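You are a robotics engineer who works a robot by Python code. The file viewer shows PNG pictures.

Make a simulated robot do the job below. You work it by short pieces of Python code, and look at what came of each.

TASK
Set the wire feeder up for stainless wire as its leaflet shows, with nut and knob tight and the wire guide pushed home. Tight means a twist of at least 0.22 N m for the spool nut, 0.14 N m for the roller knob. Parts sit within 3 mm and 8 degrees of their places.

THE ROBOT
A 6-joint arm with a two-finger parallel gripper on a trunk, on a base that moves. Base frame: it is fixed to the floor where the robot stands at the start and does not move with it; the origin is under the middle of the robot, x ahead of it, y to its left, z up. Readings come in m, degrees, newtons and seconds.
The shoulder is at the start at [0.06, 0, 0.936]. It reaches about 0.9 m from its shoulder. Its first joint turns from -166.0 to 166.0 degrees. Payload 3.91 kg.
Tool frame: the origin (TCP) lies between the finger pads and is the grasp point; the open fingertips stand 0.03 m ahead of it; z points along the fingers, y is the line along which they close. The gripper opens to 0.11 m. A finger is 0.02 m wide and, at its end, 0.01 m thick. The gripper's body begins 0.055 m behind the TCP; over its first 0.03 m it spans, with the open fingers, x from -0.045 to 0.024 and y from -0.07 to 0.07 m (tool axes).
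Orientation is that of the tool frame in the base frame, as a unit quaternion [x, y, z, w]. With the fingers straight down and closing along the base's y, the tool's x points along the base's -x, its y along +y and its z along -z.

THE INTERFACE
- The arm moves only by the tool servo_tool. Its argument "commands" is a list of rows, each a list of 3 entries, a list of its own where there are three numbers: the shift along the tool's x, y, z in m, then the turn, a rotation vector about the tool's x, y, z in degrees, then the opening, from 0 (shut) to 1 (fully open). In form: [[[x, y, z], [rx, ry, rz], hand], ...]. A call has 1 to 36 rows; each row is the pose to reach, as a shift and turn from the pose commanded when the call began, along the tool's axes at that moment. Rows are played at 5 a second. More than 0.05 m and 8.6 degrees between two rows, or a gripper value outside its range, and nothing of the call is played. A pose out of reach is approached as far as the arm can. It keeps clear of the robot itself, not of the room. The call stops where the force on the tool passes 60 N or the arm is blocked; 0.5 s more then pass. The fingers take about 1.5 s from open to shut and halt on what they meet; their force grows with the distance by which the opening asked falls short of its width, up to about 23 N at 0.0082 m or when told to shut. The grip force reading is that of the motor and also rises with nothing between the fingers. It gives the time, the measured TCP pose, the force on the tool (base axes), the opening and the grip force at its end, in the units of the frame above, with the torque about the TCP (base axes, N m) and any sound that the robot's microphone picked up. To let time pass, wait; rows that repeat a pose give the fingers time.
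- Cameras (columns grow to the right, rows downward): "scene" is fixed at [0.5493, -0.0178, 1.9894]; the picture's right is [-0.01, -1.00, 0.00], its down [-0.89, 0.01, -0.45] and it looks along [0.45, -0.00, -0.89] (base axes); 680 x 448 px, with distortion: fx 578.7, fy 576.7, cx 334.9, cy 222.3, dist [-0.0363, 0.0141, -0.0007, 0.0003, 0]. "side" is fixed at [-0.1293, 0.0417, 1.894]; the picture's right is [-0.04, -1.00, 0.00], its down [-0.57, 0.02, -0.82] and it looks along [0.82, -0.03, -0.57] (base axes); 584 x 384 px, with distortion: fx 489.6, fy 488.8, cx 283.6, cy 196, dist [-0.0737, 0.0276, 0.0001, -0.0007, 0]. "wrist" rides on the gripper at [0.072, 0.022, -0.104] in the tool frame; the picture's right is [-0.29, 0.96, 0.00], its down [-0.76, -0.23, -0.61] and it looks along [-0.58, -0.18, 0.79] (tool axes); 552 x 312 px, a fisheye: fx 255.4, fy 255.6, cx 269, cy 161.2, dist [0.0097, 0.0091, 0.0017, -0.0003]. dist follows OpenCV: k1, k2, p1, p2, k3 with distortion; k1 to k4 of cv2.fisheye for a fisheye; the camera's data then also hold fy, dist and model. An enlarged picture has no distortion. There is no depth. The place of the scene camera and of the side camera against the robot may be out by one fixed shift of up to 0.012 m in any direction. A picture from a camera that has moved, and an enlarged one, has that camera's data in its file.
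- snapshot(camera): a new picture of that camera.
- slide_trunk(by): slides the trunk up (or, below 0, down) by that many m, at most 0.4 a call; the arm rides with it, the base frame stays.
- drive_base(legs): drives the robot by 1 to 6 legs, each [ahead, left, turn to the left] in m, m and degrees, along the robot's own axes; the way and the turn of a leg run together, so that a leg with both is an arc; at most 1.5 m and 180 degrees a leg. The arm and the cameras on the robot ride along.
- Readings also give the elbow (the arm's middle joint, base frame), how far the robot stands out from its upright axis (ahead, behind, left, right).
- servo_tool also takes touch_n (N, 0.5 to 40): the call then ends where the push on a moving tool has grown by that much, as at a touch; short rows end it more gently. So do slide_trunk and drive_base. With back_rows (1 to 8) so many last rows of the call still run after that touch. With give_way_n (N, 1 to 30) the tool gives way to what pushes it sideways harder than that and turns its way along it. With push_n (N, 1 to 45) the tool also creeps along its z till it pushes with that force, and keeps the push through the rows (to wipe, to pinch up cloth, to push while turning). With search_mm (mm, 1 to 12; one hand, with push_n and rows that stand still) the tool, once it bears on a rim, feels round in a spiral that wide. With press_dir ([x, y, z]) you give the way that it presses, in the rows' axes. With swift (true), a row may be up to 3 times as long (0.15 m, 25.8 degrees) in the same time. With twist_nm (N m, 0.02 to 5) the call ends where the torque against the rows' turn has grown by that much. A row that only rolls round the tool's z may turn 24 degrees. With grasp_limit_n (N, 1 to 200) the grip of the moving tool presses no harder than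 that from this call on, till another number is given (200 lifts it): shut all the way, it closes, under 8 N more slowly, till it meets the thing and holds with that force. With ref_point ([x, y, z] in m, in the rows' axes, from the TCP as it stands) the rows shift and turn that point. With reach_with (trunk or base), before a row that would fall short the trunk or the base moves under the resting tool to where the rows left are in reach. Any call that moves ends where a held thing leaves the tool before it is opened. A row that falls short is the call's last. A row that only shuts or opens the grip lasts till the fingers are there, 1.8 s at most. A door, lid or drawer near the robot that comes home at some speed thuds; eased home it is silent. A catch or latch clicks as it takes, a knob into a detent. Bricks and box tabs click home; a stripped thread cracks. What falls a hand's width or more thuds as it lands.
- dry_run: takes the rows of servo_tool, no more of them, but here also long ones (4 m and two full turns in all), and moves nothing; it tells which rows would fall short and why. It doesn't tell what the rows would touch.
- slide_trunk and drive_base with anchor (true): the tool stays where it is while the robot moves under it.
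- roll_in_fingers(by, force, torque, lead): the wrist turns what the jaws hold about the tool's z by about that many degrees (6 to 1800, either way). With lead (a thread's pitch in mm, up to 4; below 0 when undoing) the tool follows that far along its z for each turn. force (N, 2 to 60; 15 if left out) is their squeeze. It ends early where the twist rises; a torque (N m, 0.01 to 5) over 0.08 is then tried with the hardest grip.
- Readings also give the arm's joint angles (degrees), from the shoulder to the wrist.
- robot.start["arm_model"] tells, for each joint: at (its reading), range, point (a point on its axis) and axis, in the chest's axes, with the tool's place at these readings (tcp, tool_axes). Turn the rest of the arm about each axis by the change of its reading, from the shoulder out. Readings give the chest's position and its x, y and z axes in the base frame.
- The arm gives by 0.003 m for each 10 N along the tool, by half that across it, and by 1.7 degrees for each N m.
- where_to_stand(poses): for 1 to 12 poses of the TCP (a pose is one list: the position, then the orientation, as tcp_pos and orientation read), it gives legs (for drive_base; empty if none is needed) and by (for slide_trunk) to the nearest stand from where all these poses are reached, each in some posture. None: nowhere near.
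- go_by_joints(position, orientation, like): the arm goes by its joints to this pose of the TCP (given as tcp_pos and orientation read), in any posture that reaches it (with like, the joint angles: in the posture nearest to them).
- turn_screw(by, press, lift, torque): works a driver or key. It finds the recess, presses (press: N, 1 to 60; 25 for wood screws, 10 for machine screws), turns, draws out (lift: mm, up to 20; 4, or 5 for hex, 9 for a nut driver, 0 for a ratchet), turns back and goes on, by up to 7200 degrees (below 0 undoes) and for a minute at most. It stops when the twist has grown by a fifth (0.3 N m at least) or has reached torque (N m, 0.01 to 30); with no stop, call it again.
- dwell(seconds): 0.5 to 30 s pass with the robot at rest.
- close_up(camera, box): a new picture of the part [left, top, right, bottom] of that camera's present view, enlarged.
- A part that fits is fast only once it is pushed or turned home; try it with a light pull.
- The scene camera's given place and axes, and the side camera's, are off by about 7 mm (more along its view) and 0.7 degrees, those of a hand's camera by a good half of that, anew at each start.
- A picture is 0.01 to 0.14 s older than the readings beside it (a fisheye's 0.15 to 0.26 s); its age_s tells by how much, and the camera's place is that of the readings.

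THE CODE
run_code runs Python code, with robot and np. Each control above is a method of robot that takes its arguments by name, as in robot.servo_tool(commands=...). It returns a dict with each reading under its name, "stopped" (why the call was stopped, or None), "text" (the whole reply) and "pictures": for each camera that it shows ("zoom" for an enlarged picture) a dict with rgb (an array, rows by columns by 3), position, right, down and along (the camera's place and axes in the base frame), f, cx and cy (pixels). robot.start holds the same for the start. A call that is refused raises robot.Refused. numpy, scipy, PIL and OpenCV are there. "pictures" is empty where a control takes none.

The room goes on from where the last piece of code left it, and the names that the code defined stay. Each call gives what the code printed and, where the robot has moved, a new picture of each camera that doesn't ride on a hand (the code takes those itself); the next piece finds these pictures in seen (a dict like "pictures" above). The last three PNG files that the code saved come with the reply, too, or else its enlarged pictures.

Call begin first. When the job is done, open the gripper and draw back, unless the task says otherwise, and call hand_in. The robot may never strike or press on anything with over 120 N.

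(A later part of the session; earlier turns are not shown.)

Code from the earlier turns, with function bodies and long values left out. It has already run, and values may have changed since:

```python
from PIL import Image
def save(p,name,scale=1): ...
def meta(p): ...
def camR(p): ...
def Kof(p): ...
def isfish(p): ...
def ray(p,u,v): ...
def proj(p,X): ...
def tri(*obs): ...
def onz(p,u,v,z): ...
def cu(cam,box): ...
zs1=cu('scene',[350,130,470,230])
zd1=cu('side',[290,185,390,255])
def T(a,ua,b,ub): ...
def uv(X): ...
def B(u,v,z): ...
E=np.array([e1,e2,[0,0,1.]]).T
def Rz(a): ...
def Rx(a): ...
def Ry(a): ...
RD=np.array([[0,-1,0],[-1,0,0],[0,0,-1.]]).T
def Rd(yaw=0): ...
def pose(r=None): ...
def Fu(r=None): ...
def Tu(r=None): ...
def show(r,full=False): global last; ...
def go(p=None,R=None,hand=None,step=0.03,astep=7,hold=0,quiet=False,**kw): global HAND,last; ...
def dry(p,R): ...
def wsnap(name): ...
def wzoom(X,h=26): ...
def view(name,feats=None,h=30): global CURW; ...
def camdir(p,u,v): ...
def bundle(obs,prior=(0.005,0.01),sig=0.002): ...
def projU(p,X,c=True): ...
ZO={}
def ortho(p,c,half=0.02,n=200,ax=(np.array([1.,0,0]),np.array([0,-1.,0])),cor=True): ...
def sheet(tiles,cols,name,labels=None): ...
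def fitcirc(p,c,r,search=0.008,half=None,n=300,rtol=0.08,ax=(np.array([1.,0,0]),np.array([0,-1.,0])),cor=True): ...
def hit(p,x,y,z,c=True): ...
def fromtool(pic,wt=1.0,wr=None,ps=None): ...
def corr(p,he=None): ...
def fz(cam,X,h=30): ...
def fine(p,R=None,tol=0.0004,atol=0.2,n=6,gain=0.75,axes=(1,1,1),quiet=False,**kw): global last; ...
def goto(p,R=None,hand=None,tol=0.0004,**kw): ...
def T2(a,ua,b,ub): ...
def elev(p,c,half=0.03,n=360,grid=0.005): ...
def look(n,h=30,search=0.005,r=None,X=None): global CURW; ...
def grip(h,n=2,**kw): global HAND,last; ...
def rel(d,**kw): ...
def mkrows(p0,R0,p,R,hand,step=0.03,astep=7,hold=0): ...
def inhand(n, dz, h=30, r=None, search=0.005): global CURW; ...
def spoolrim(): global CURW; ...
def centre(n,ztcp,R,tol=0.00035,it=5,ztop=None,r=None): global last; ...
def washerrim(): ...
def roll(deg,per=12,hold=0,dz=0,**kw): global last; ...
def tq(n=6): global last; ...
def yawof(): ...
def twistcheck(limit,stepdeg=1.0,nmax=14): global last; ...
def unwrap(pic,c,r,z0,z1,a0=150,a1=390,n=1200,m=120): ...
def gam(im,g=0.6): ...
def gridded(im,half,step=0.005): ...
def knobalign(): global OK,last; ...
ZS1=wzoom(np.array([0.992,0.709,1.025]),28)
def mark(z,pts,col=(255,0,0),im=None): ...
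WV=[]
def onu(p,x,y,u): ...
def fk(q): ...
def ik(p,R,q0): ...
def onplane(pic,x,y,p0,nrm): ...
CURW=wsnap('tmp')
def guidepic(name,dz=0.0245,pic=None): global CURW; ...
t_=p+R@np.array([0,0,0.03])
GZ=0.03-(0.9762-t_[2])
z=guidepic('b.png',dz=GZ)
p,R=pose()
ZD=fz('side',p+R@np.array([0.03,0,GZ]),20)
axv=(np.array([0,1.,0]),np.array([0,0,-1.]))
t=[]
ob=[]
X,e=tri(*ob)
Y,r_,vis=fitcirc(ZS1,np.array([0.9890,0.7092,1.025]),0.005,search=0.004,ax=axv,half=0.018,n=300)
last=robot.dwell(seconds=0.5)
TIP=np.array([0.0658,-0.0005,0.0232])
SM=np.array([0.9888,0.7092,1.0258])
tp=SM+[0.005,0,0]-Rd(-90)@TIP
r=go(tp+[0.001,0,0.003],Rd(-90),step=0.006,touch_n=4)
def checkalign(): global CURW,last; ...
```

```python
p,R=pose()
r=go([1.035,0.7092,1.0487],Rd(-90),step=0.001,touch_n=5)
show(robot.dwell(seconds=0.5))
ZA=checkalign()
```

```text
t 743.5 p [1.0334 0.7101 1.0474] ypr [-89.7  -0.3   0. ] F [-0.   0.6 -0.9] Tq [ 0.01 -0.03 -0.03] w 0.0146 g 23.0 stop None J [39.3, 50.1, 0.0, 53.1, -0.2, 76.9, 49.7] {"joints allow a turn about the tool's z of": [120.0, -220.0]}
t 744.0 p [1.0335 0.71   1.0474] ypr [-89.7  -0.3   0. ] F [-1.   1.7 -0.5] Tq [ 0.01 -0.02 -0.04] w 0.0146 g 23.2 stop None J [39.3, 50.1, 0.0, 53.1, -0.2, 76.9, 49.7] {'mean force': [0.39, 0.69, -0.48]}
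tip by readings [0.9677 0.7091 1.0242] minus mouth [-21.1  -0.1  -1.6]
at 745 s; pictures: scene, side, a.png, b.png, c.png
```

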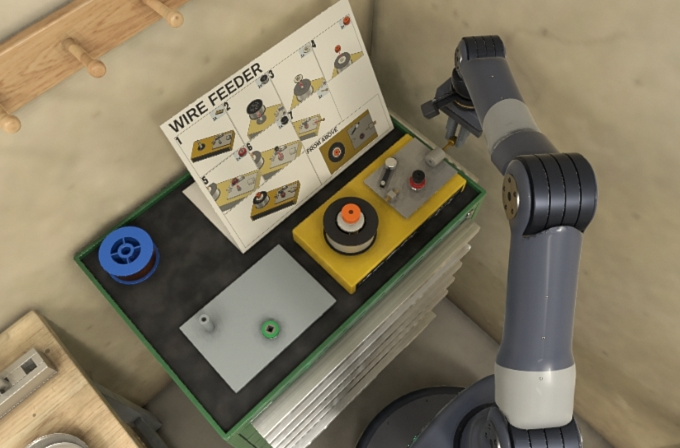

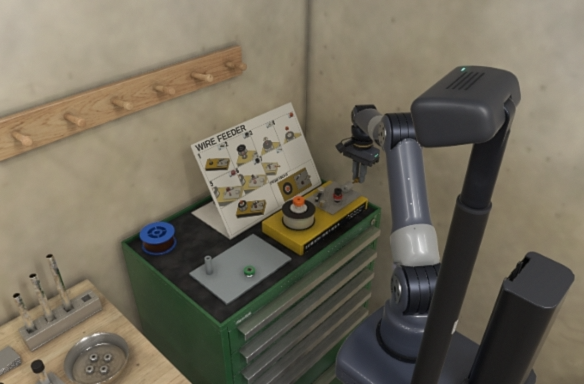

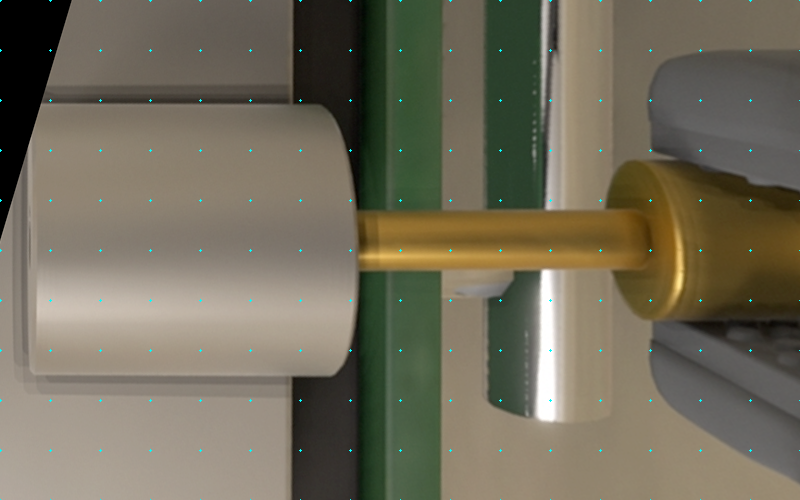

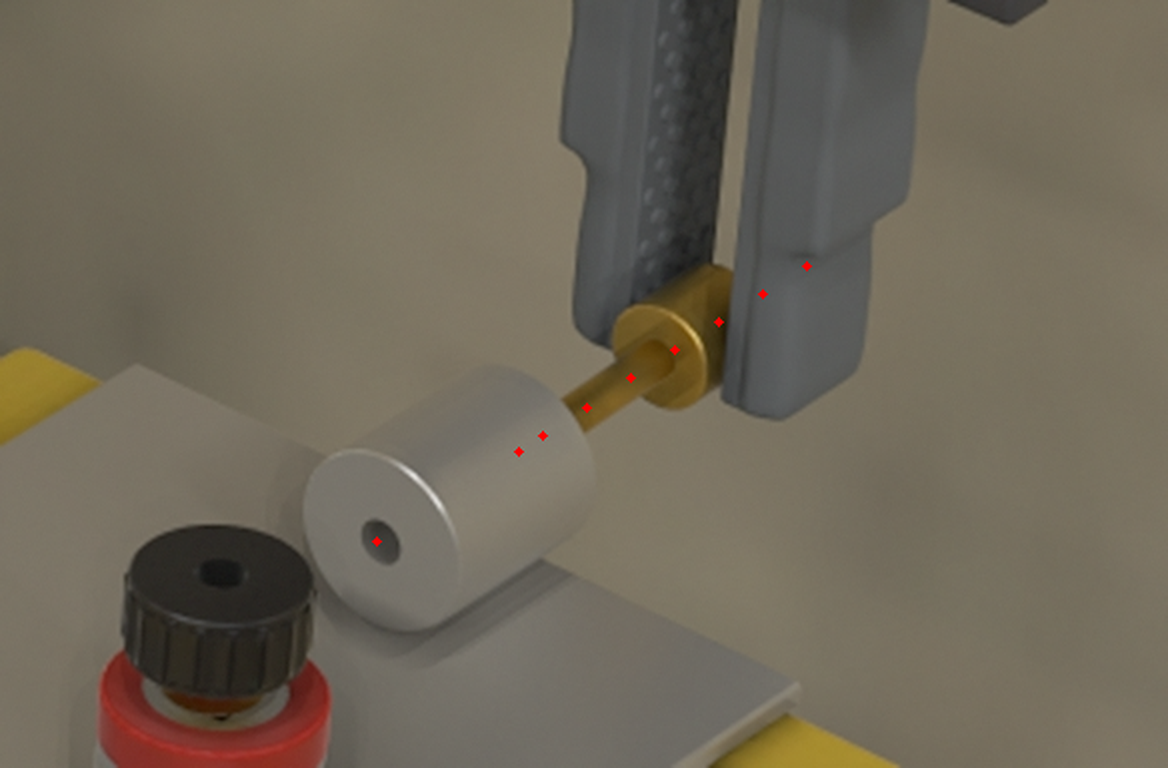

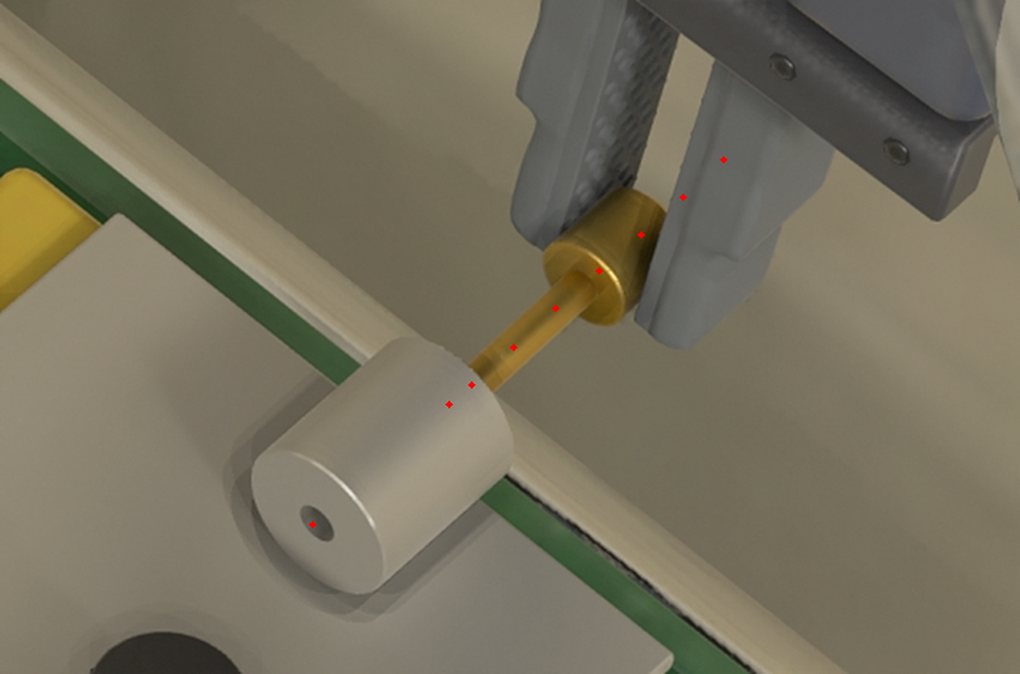

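```python
p,R=pose()
r=go([0.997,p[1]-0.0002,p[2]],R,step=0.0011,touch_n=6);print(r['text'])
show(robot.dwell(seconds=0.5))
ZA=checkalign()
```

```text
t 751.6 p [1.0029 0.7091 1.0479] ypr [-89.6  -0.3  -0.2] F [-0.4 -0.  -0.7] Tq [ 0.01 -0.04  0.02] w 0.0146 g 23.1 stop stopped in row 33: the force on the tool changed by as much as was asked; the commanded pose now lies on the row's line, as far along as the tool got J [36.8, 46.8, 0.0, 59.1, -0.3, 74.0, 52.2] {"joints allow a turn about the tool's z of": [120.0, -220.0], 'stopped in row 33': "the force on the tool changed by as much as was asked; the commanded pose now lies on the row's line, as far along as the tool got"}
clock: 751.6
tcp_pos: [1.2073, -0.2258, 1.0479]
orientation: [0.386, 0.922, -0.003, 0.001]
force: [-0.3, 0.3, -0.7]
ft_torque: [-0.02, -0.04, 0.02]
width: 0.0146
grasp_force: 23.1
joint angles: [36.8, 46.8, 0.0, 59.1, -0.3, 74.0, 52.2]
elbow: [0.8896, -0.2574, 1.3758]
joints allow a turn about the tool's z of: [120.0, -220.0]
trunk travel left (down, up): [-0.543, 0.047]
robot x, y, heading: [0.6077, -0.3311, 43.5]
stands out: [0.565, 0.296, 0.296, 0.39]
chest position: [0.6064, -0.3311, 1.1038]
chest axes: [[0.7258, 0.688, -0.0009], [-0.688, 0.7258, 0.0005], [0.001, 0.0002, 1.0]]
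stopped in row 33: the force on the tool changed by as much as was asked; the commanded pose now lies on the row's line, as far along as the tool got
t 752.1 p [1.0029 0.7089 1.048 ] ypr [-89.8  -0.2  -0.2] F [ 2.7  1.7 -2.1] Tq [-0.03 -0.05 -0.01] w 0.0146 g 22.6 stop None J [36.8, 46.7, 0.0, 59.3, -0.3, 73.9, 52.3] {'mean force': [2.31, -0.79, -0.88]}
tip by readings [0.9372 0.7081 1.0246] minus mouth [-51.6  -1.1  -1.2]
at 753 s; pictures: scene, side, a.png, b.png, c.png
```

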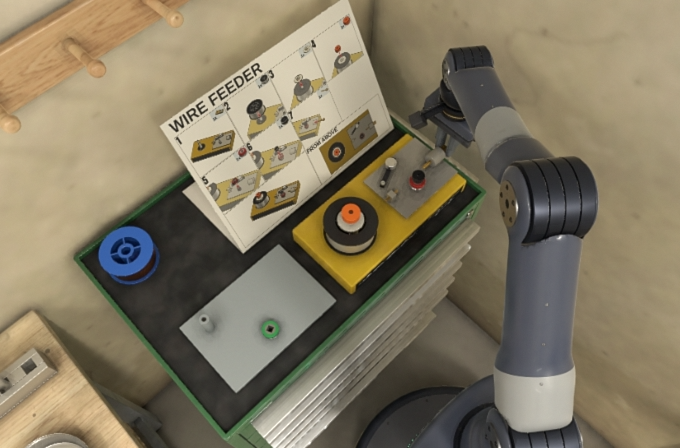

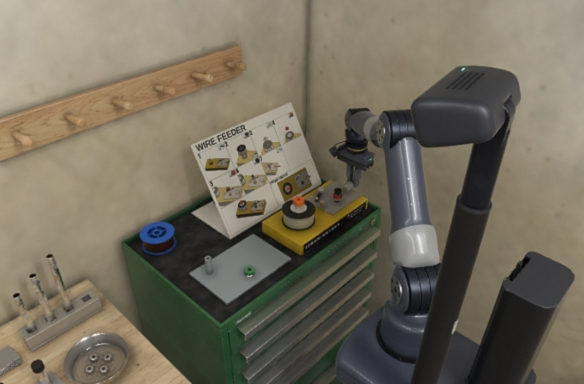

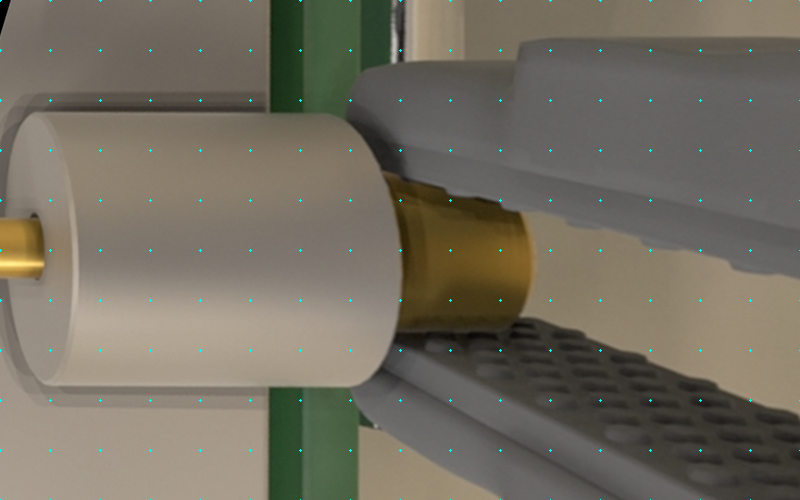

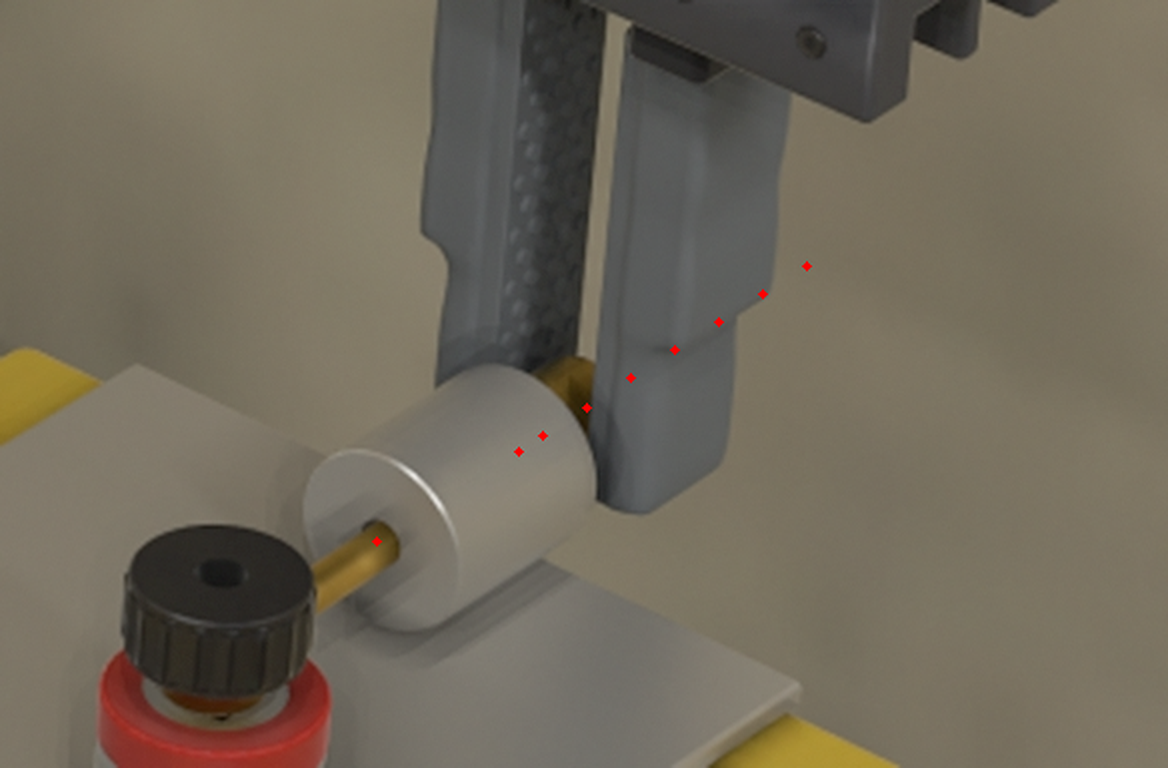

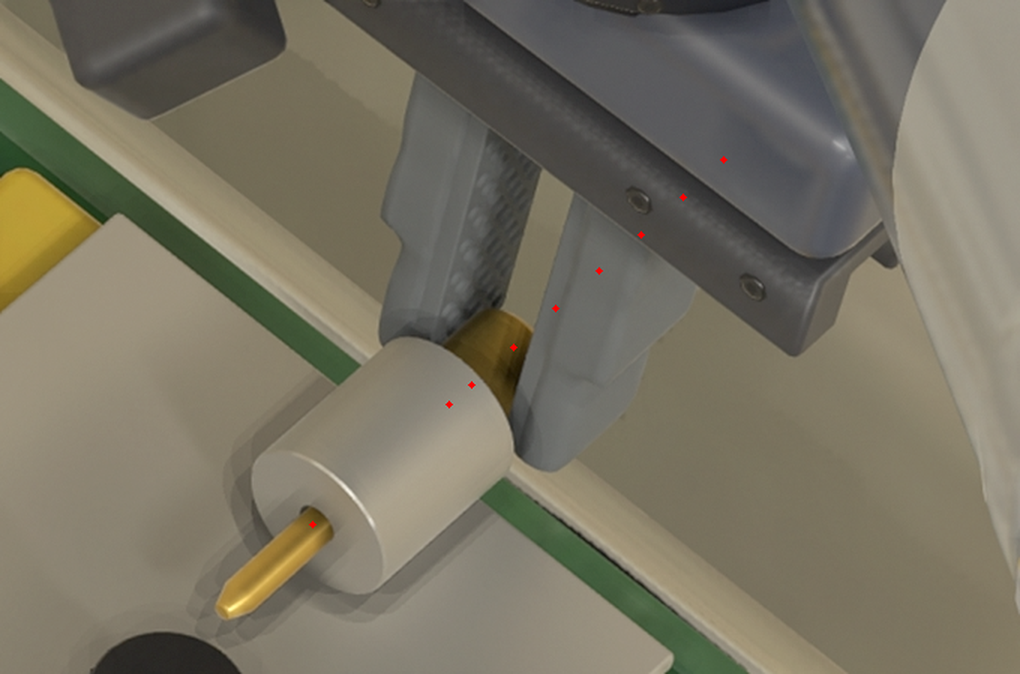

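```python
for f in (10,16):
    last=robot.servo_tool(commands=[[[0,0,0],[0,0,0],0]]*10,push_n=f,press_dir=[1,0,0]);show(last)
    if 'sound' in last['text'] or 'click' in last['text']: print(last['text'])
ZA=checkalign()
```

```text
t 754.8 p [1.0027 0.7087 1.048 ] ypr [-89.8  -0.   -0.5] F [ 8.5  1.1 -1.8] Tq [ 0.04 -0.15 -0.04] w 0.0146 g 23.1 stop None J [36.7, 46.4, 0.0, 59.8, -0.5, 73.4, 52.6] {'mean force': [7.45, -4.72, -1.67], "joints allow a turn about the tool's z of": [120.0, -220.0]}
t 757.0 p [1.0012 0.7098 1.0477] ypr [-90.   -0.1  -0.9] F [16.1  1.2 -3.3] Tq [ 0.03 -0.39 -0.03] w 0.0146 g 22.9 stop None J [36.5, 46.2, 0.0, 60.2, -0.8, 73.1, 53.1] {'mean force': [11.73, -9.15, -2.75], "joints allow a turn about the tool's z of": [120.0, -220.0]}
tip by readings [0.9358 0.7093 1.0235] minus mouth [-53.    0.1  -2.3]
at 758 s; pictures: scene, side, a.png, b.png, c.png
```

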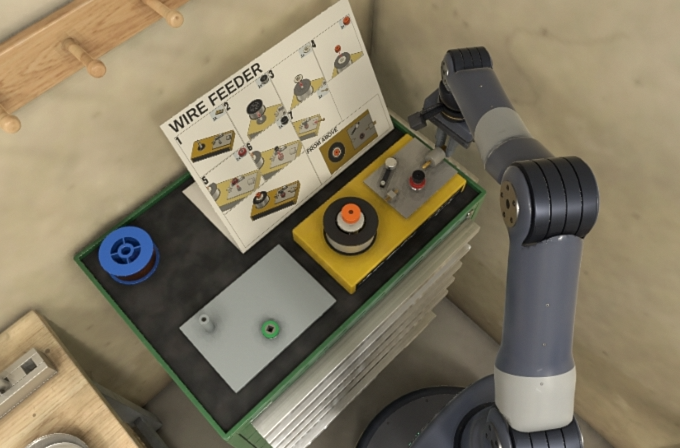

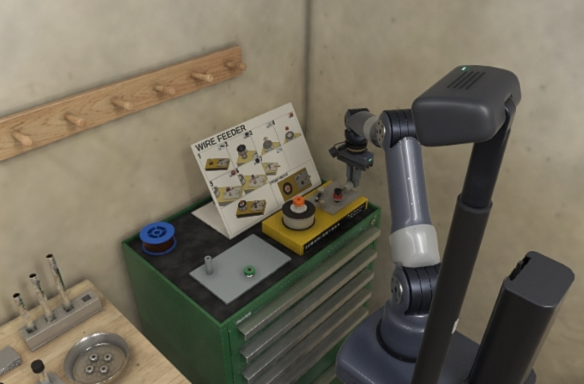

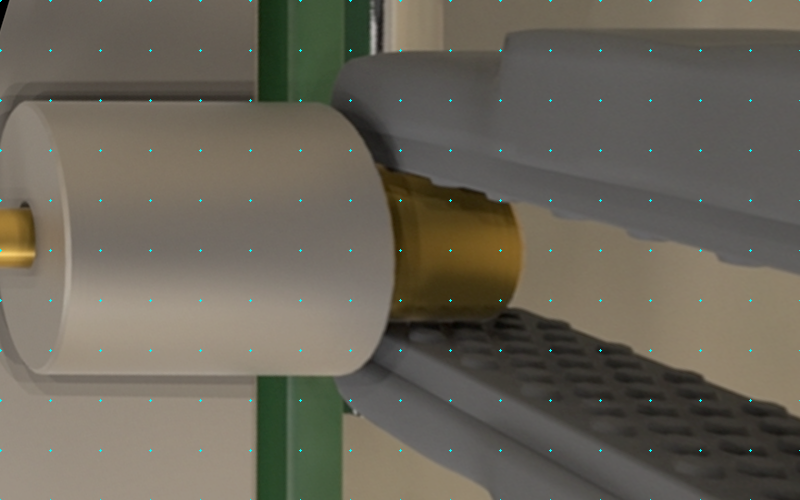

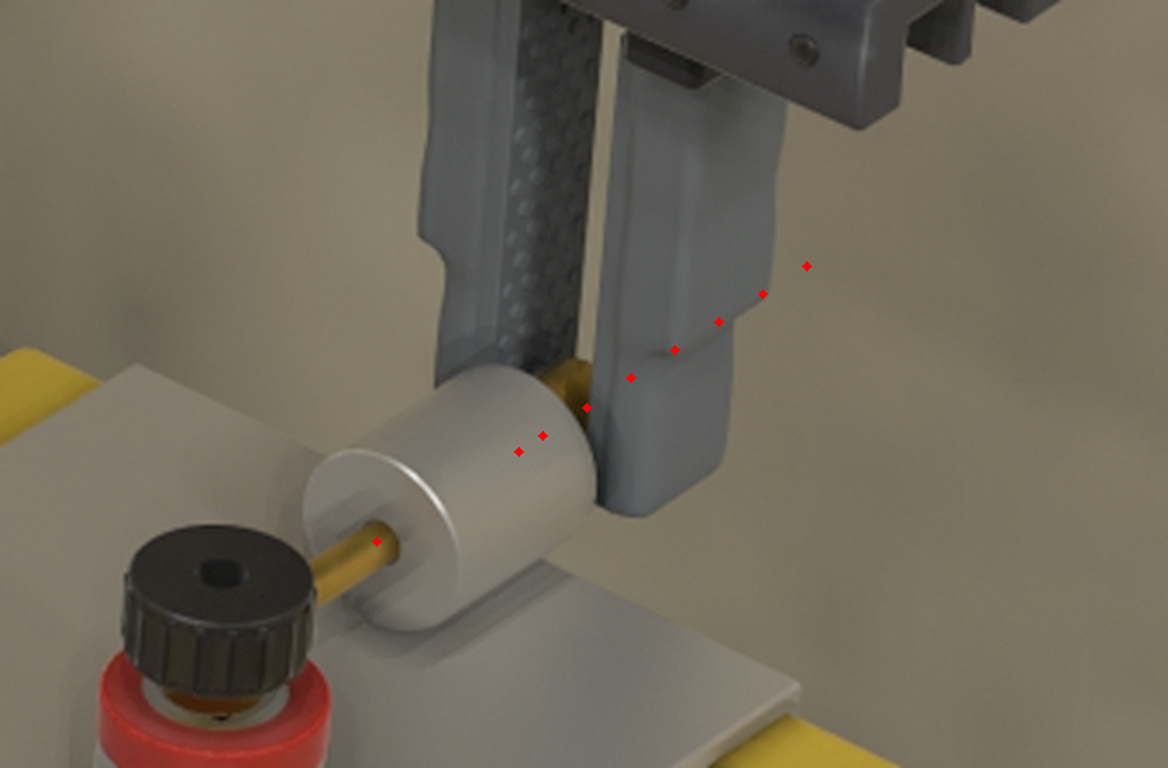

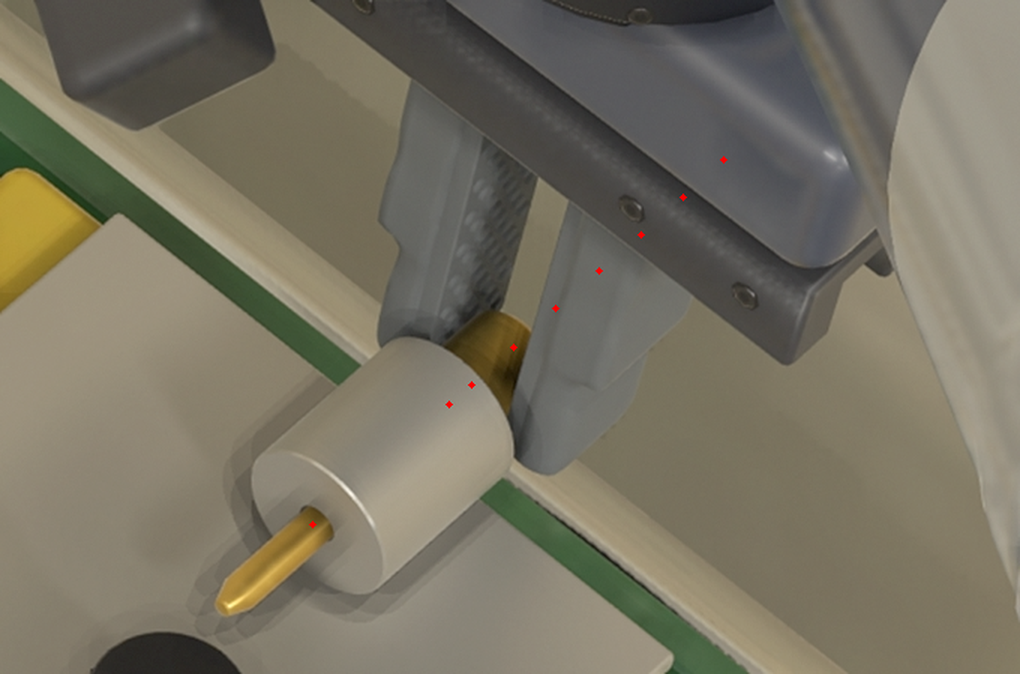

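```python
for i in range(14):
    last=robot.servo_tool(commands=[[[-0.0006,0,0],[0,0,0],0]]*3)
    print(i,pose()[0],(E.T@np.array(last['mean force'])).round(1) if 'mean force' in last else Fu().round(1),last.get('sound'))
    if Fu()[0]<-3 or pose()[0][0]>1.0055: break
ZA=checkalign()
```

```text
0 [1.0012 0.71   1.0476] [14.5  0.6 -3. ] None
1 [1.0013 0.7099 1.0476] [12.2  1.2 -2.3] None
2 [1.0013 0.7099 1.0476] [12.2  1.3 -2.1] None
3 [1.0013 0.7099 1.0476] [ 8.5  1.1 -2. ] None
4 [1.0013 0.7099 1.0476] [ 8.1  0.9 -2.1] None
5 [1.0014 0.7098 1.0476] [ 7.   2.7 -2.1] None
6 [1.0015 0.7099 1.0476] [ 5.3  1.1 -1.8] None
7 [1.0015 0.7099 1.0476] [ 4.6  1.3 -1.2] None
8 [1.0015 0.71   1.0476] [ 2.9  1.4 -3.2] None
9 [1.0015 0.7098 1.0475] [ 0.8  2.5 -1.6] None
10 [1.0016 0.7098 1.0475] [ 1.5  2.3 -1. ] None
11 [1.0017 0.7098 1.0473] [-0.2  1.6 -0.8] None
12 [1.0019 0.7098 1.0473] [-1.1  1.6 -1. ] None
13 [1.0031 0.7094 1.0476] [-0.6  2.1 -2.3] None
tip by readings [0.9373 0.7087 1.0244] minus mouth [-51.5  -0.5  -1.4]
at 768 s; pictures: scene, side, a.png, b.png, c.png
```

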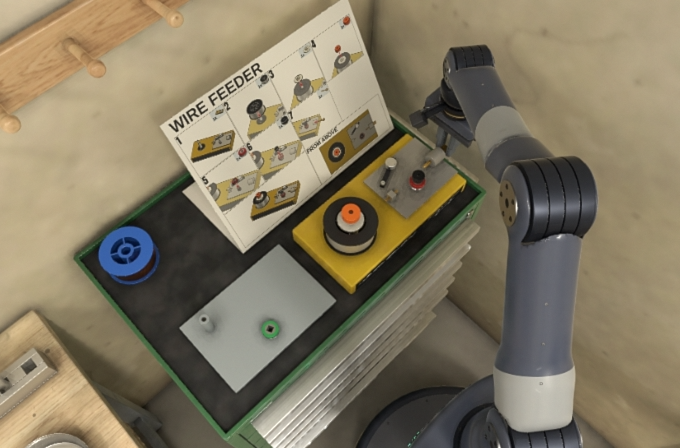

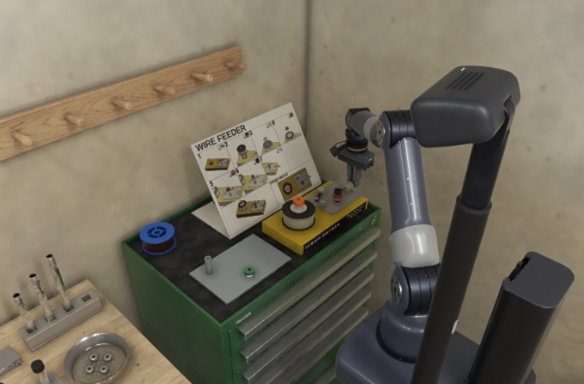

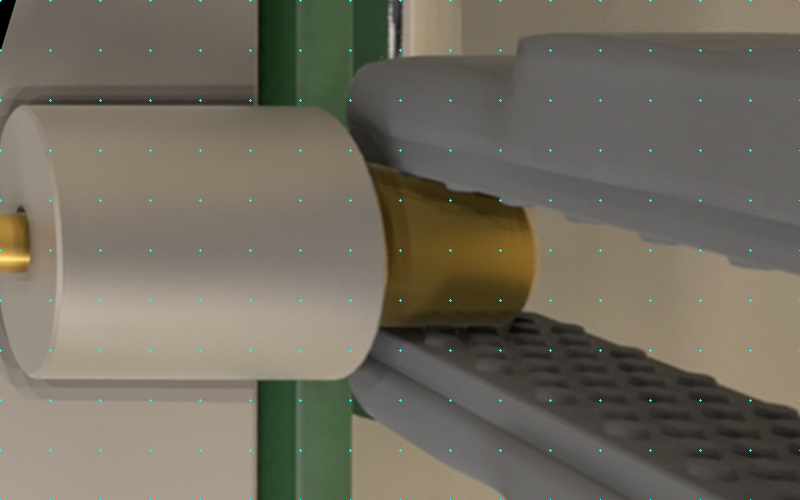

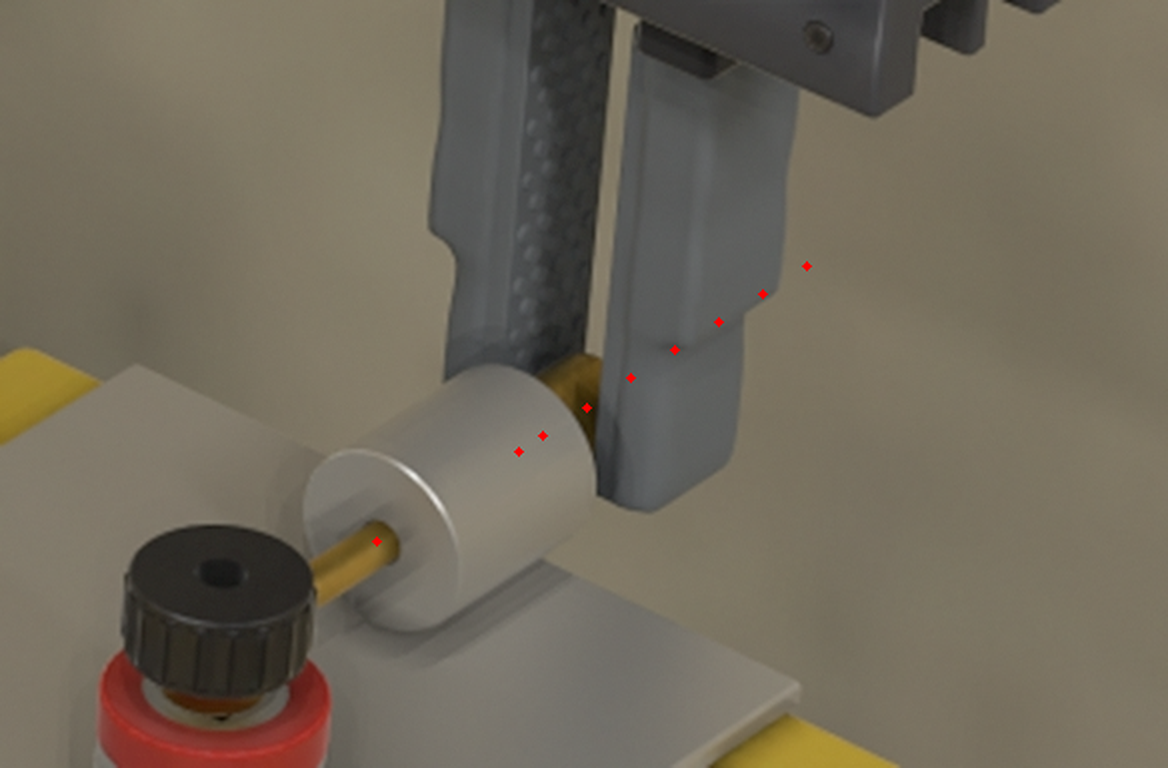

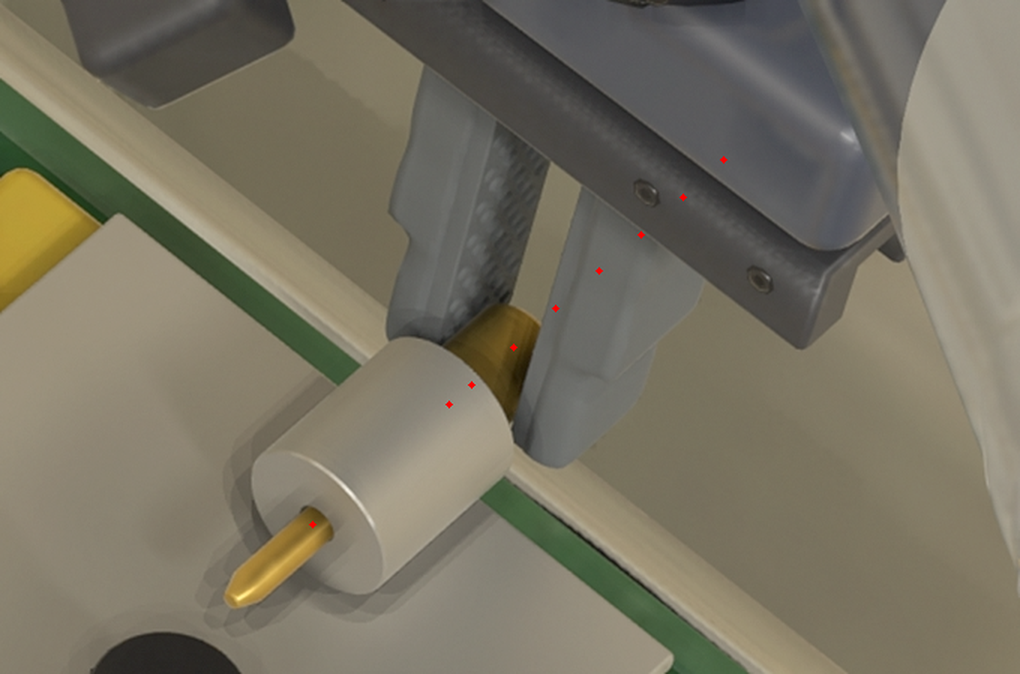

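```python
last=robot.servo_tool(commands=[[[0,0,0],[0,0,0],0]]*10,push_n=7,press_dir=[1,0,0]);show(last)
zs=fz('scene',np.array([0.96,0.709,1.026]),20);save(zs,'c.png',1.5);ZHOME=zs
grip(0.26,3)
p,R=pose()
go(p+[0.004,0,0.03],Rd(-90),step=0.005)
go([1.055,0.685,1.075],Rz(-90)@Rx(-8)@RD,step=0.01)
last=robot.dwell(seconds=0.5)
CURW=wsnap('tmp');c=np.array([0.975,0.7092,1.0258]);z=wzoom(c,50)
print(E.T@corr(z)['position'])
im=gridded(gam(ortho(z,c,0.05,1200),0.8),0.05)[350:850];Image.fromarray(im).save('a.png');save(CURW,'b.png',2)
```

```text
t 770.0 p [1.0035 0.7093 1.0475] ypr [-89.9  -0.2  -0.3] F [ 8.   2.  -4.5] Tq [ 0.05 -0.2   0.01] w 0.0146 g 23.2 stop None J [36.7, 46.5, 0.0, 59.6, -0.5, 73.7, 52.7] {'mean force': [5.29, -2.52, -4.08], "joints allow a turn about the tool's z of": [120.0, -220.0]}
t 771.8 p [1.0034 0.7096 1.0478] ypr [-89.8  -0.2  -0.6] F [-0.2  0.2 -0.4] Tq [ 0.02  0.01 -0.01] w 0.0285 g 0.0 stop None J [36.7, 46.6, 0.0, 59.5, -0.6, 73.7, 52.8] {'mean force': [0.02, -0.25, -0.08], "joints allow a turn about the tool's z of": [120.0, -220.0]}
t 774.1 p [1.0049 0.708  1.0767] ypr [-90.    0.1   0.6] F [-0.2  0.7 -0.5] Tq [ 0.01 -0.01 -0.01] w 0.0285 g 0.1 stop None J [37.4, 45.2, 0.0, 56.6, 0.5, 78.4, 51.8] {"joints allow a turn about the tool's z of": [120.0, -220.0]}
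t 776.3 p [1.054  0.685  1.0765] ypr [-90.   -0.2   7.8] F [ 0.2 -0.1  0.2] Tq [0.01 0.01 0.  ] w 0.0285 g 0.1 stop None J [44.3, 51.3, 0.0, 46.4, 5.3, 87.9, 44.6] {"joints allow a turn about the tool's z of": [120.0, -210.0]}
[0.9913 0.7119 1.1964]
at 777 s; pictures: scene, side, c.png, a.png, b.png
```

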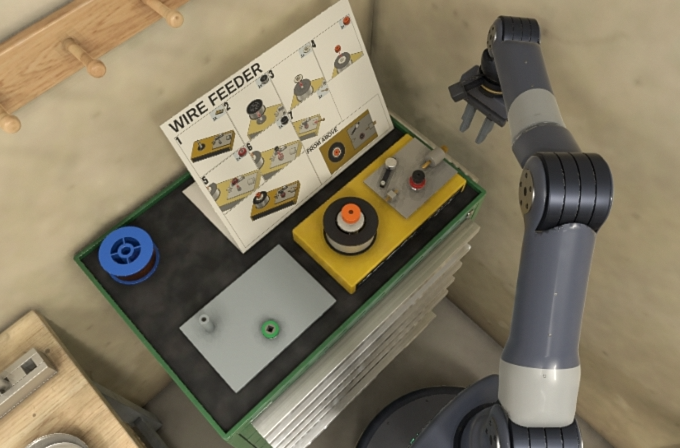

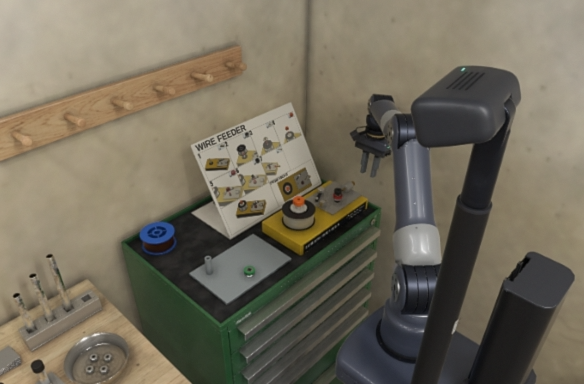

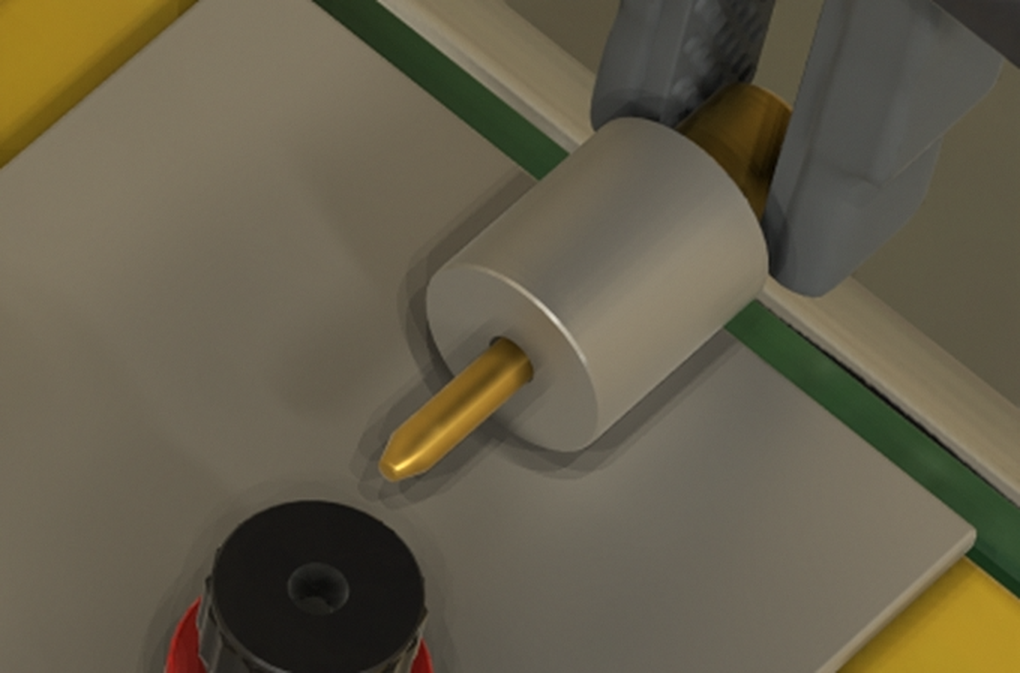

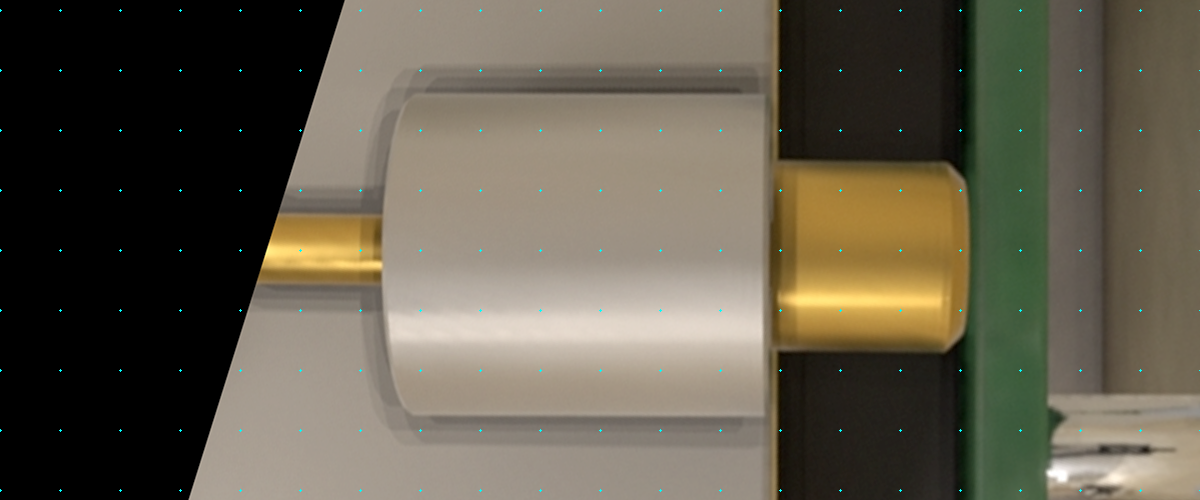

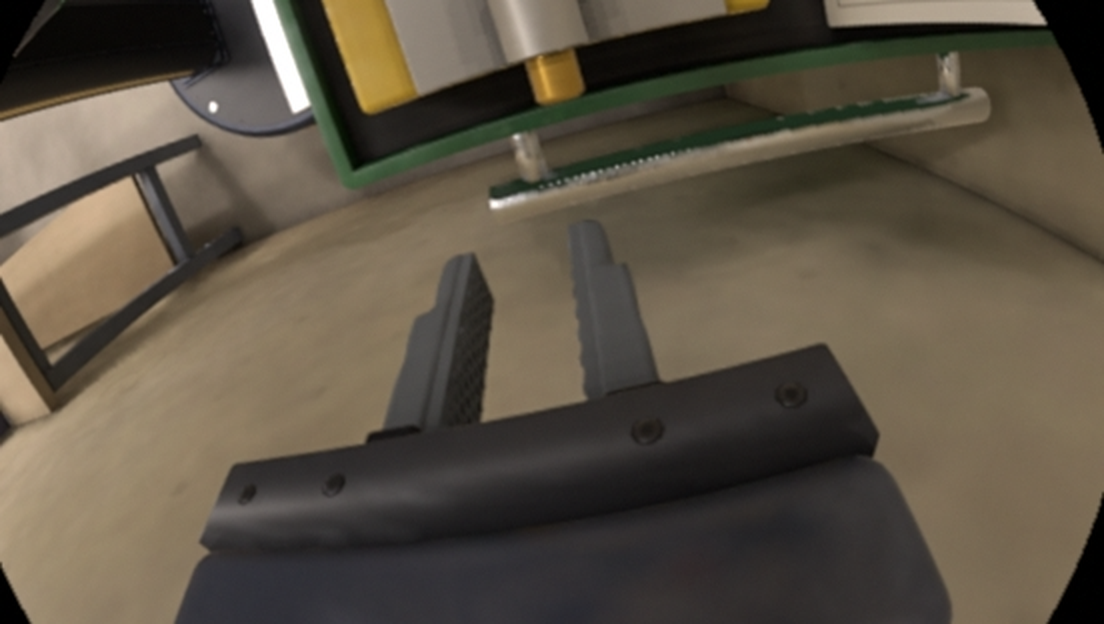

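```python
zs0=fz('scene',np.array([0.96,0.709,1.026]),20)
go([1.03,0.7092,1.075],Rd(-90),hand=0,step=0.01,hold=2)
goto([1.024,0.7092,1.045],Rd(-90),step=0.005)
r=go([1.010,0.7092,1.045],Rd(-90),step=0.001,touch_n=4)
for f in (12,22):
    last=robot.servo_tool(commands=[[[0,0,0],[0,0,0],0]]*10,push_n=f,press_dir=[1,0,0]);show(last)
print(last['text'])
zs1b=fz('scene',np.array([0.96,0.709,1.026]),20)
r=go(pose()[0]+[0.015,0,0],Rd(-90),step=0.003)
go([1.03,0.70,1.09],Rd(-90),step=0.008)
zs2b=fz('scene',np.array([0.96,0.709,1.026]),20)
Image.fromarray(np.hstack([gam(a['rgb'][:,130:620],0.8) for a in (zs0,zs1b,zs2b)])).save('a.png')
```

```text
t 778.9 p [1.0292 0.7101 1.0753] ypr [-90.   -0.1   0.7] F [-0.3  0.1  0. ] Tq [-0.04  0.01 -0.02] w 0.0001 g 17.5 stop None J [39.2, 48.6, 0.0, 51.1, 0.4, 80.7, 50.1] {'mean force': [-0.3, -0.07, 0.06], "joints allow a turn about the tool's z of": [120.0, -220.0]}
t 784.8 p [1.023  0.7089 1.0464] ypr [-89.8   0.1   0. ] F [-0.5 -0.5  0.6] Tq [ 0.01  0.02 -0.03] w 0.0001 g 18.4 stop None J [38.7, 49.0, 0.0, 55.6, 0.2, 75.5, 50.3] {"joints allow a turn about the tool's z of": [120.0, -220.0]}
t 788.2 p [1.0157 0.7074 1.0448] ypr [-89.8   0.   -0.1] F [ 1.6  0.4 -0.2] Tq [ 0.02 -0.04 -0.04] w 0.0001 g 17.5 stop stopped in row 14: the force on the tool changed by as much as was asked; the commanded pose now lies on the row's line, as far along as the tool got J [38.1, 47.9, 0.0, 57.6, 0.2, 74.4, 51.0] {"joints allow a turn about the tool's z of": [120.0, -220.0], 'stopped in row 14': "the force on the tool changed by as much as was asked; the commanded pose now lies on the row's line, as far along as the tool got"}
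t 790.4 p [1.0154 0.7074 1.0448] ypr [-89.9   0.   -0.4] F [10.9 -0.7 -0.1] Tq [ 0.   -0.25  0.02] w 0.0001 g 17.9 stop None J [37.7, 47.6, 0.0, 58.0, -0.4, 74.0, 51.5] {'mean force': [7.37, -6.9, 0.6], "joints allow a turn about the tool's z of": [120.0, -220.0]}
t 792.6 p [1.015  0.7073 1.045 ] ypr [-89.9  -0.1  -1. ] F [23.   0.7  0.4] Tq [-0.04 -0.47 -0.05] w 0.0001 g 18.2 stop None J [37.5, 47.2, 0.0, 58.7, -0.9, 73.3, 52.0] {'mean force': [15.01, -14.49, 0.45], "joints allow a turn about the tool's z of": [120.0, -220.0]}
clock: 792.6
tcp_pos: [1.2145, -0.2357, 1.045]
orientation: [0.389, 0.921, -0.004, 0.008]
force: [16.5, -16.0, 0.4]
mean force: [15.01, -14.49, 0.45]
ft_torque: [-0.37, -0.3, -0.05]
width: 0.0001
grasp_force: 18.2
joint angles: [37.5, 47.2, 0.0, 58.7, -0.9, 73.3, 52.0]
elbow: [0.8928, -0.2634, 1.3752]
joints allow a turn about the tool's z of: [120.0, -220.0]
trunk travel left (down, up): [-0.544, 0.046]
robot x, y, heading: [0.6077, -0.3311, 43.5]
stands out: [0.563, 0.296, 0.296, 0.4]
chest position: [0.6092, -0.3317, 1.1037]
chest axes: [[0.7258, 0.6879, -0.0009], [-0.6879, 0.7258, 0.0025], [0.0023, -0.0012, 1.0]]
t 794.0 p [1.0223 0.7065 1.0439] ypr [-89.9  -0.1   1.1] F [-0.3 -0.6 -0.2] Tq [-0.    0.01  0.03] w 0.0001 g 17.9 stop None J [38.9, 49.1, 0.0, 55.8, 0.8, 75.8, 50.1] {"joints allow a turn about the tool's z of": [120.0, -220.0]}
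t 796.0 p [1.0289 0.7015 1.0907] ypr [-89.9  -0.1   0.2] F [-0.8 -0.6 -0.6] Tq [ 0.01 -0.02  0.03] w 0.0001 g 18.3 stop None J [39.6, 46.3, 0.0, 52.5, 0.2, 81.5, 49.6] {"joints allow a turn about the tool's z of": [120.0, -220.0]}
at 796 s; pictures: scene, side, a.png
```

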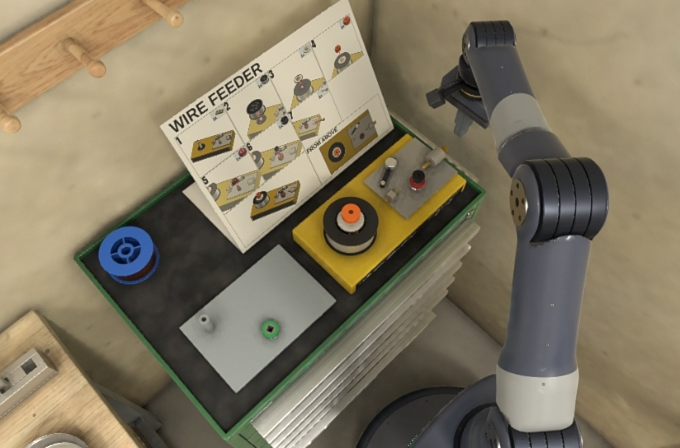

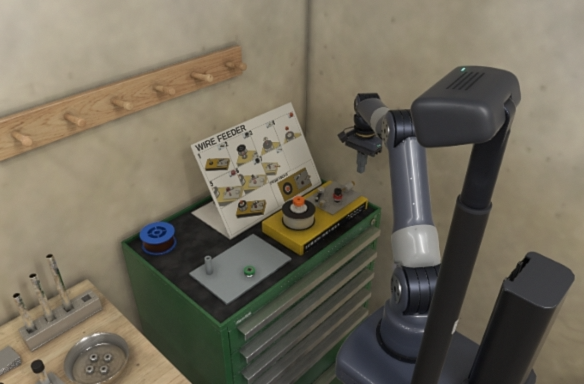

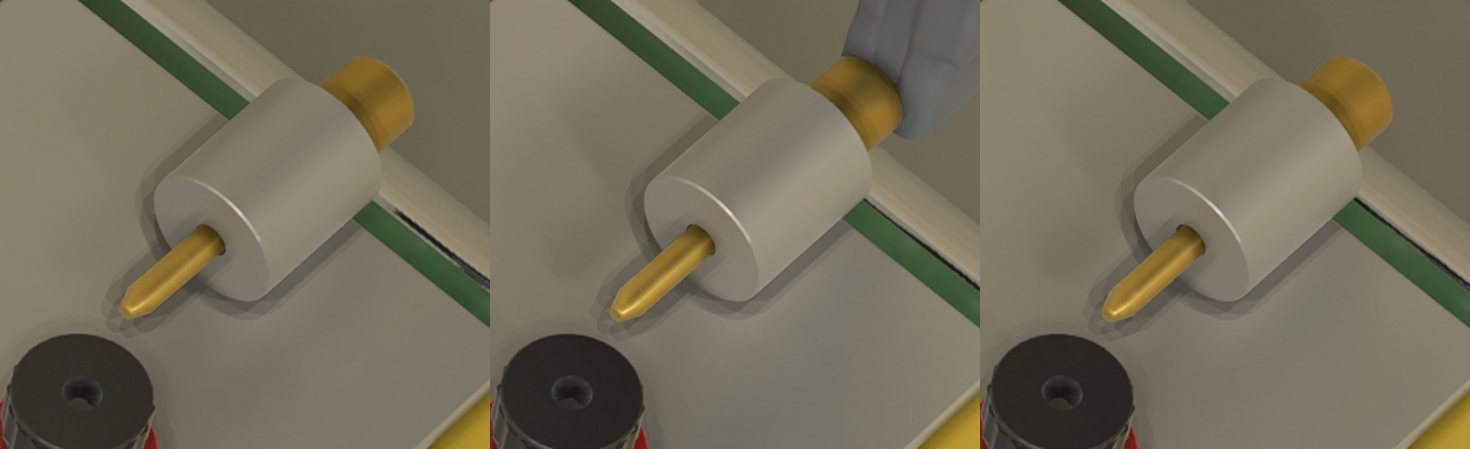

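```python
go([0.98,0.66,1.15],Rd(-90),step=0.015);go([0.84,0.63,1.15],Rd(0))
RV=Rx(35)@Rd(0)
q,e=ik(np.array([0.84,0.62,1.085]),RV,last['joint angles']);print(q.round(0),e);print(dry([0.84,0.62,1.085],RV))
go([0.84,0.62,1.14],RV,astep=4);go([0.84,0.62,1.085],RV,step=0.01,touch_n=5)
last=robot.dwell(seconds=0.5);CURW=wsnap('tmp');save(CURW,'a.png',2)
za=wzoom(np.array([0.9035,0.695,1.035]),30);zb=wzoom(np.array([0.7435,0.715,1.055]),55)
Image.fromarray(np.hstack([gam(elev(za,np.array([0.9035,0.695,1.035]),0.03,600),0.75),gam(elev(zb,np.array([0.7435,0.715,1.05]),0.06,600),0.75)])).save('b.png')
```

```text
t 798.4 p [0.9773 0.6603 1.1496] ypr [-89.9   0.3  -0. ] F [-0.1  0.2 -0.8] Tq [0.04 0.   0.01] w 0.0001 g 18.4 stop None J [38.2, 33.5, 0.0, 63.1, 0.1, 83.2, 50.9] {"joints allow a turn about the tool's z of": [120.0, -220.0]}
t 802.9 p [0.842  0.6316 1.1498] ypr [ 0.2 -0.  -0.4] F [-0.8  0.2 -1.1] Tq [0.01 0.01 0.01] w 0.0001 g 17.8 stop None J [25.6, 18.3, 0.0, 84.6, -0.4, 77.0, -26.2] {"joints allow a turn about the tool's z of": [190.0, -140.0]}
[ 36.  10.   0. 114.  39.  33. -66.] 1.4689023969372204e-06
every row is in reach
t 805.6 p [0.8406 0.6181 1.141 ] ypr [-0.6 34.5 -0.1] F [ 0.1 -0.3 -0.6] Tq [ 0.02  0.02 -0.01] w 0.0001 g 18.2 stop None J [36.7, 4.7, 0.0, 108.3, 30.6, 42.5, -55.2] {"joints allow a turn about the tool's z of": [220.0, -110.0]}
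t 808.6 p [0.8401 0.6196 1.0837] ypr [ 0.1 35.3 -0.1] F [-0.1 -0.4  0.7] Tq [ 0.   -0.01  0.  ] w 0.0001 g 17.6 stop None J [36.6, 10.5, 0.0, 113.9, 40.2, 32.8, -67.3] {"joints allow a turn about the tool's z of": [240.0, -100.0]}
at 809 s; pictures: scene, side, a.png, b.png
```

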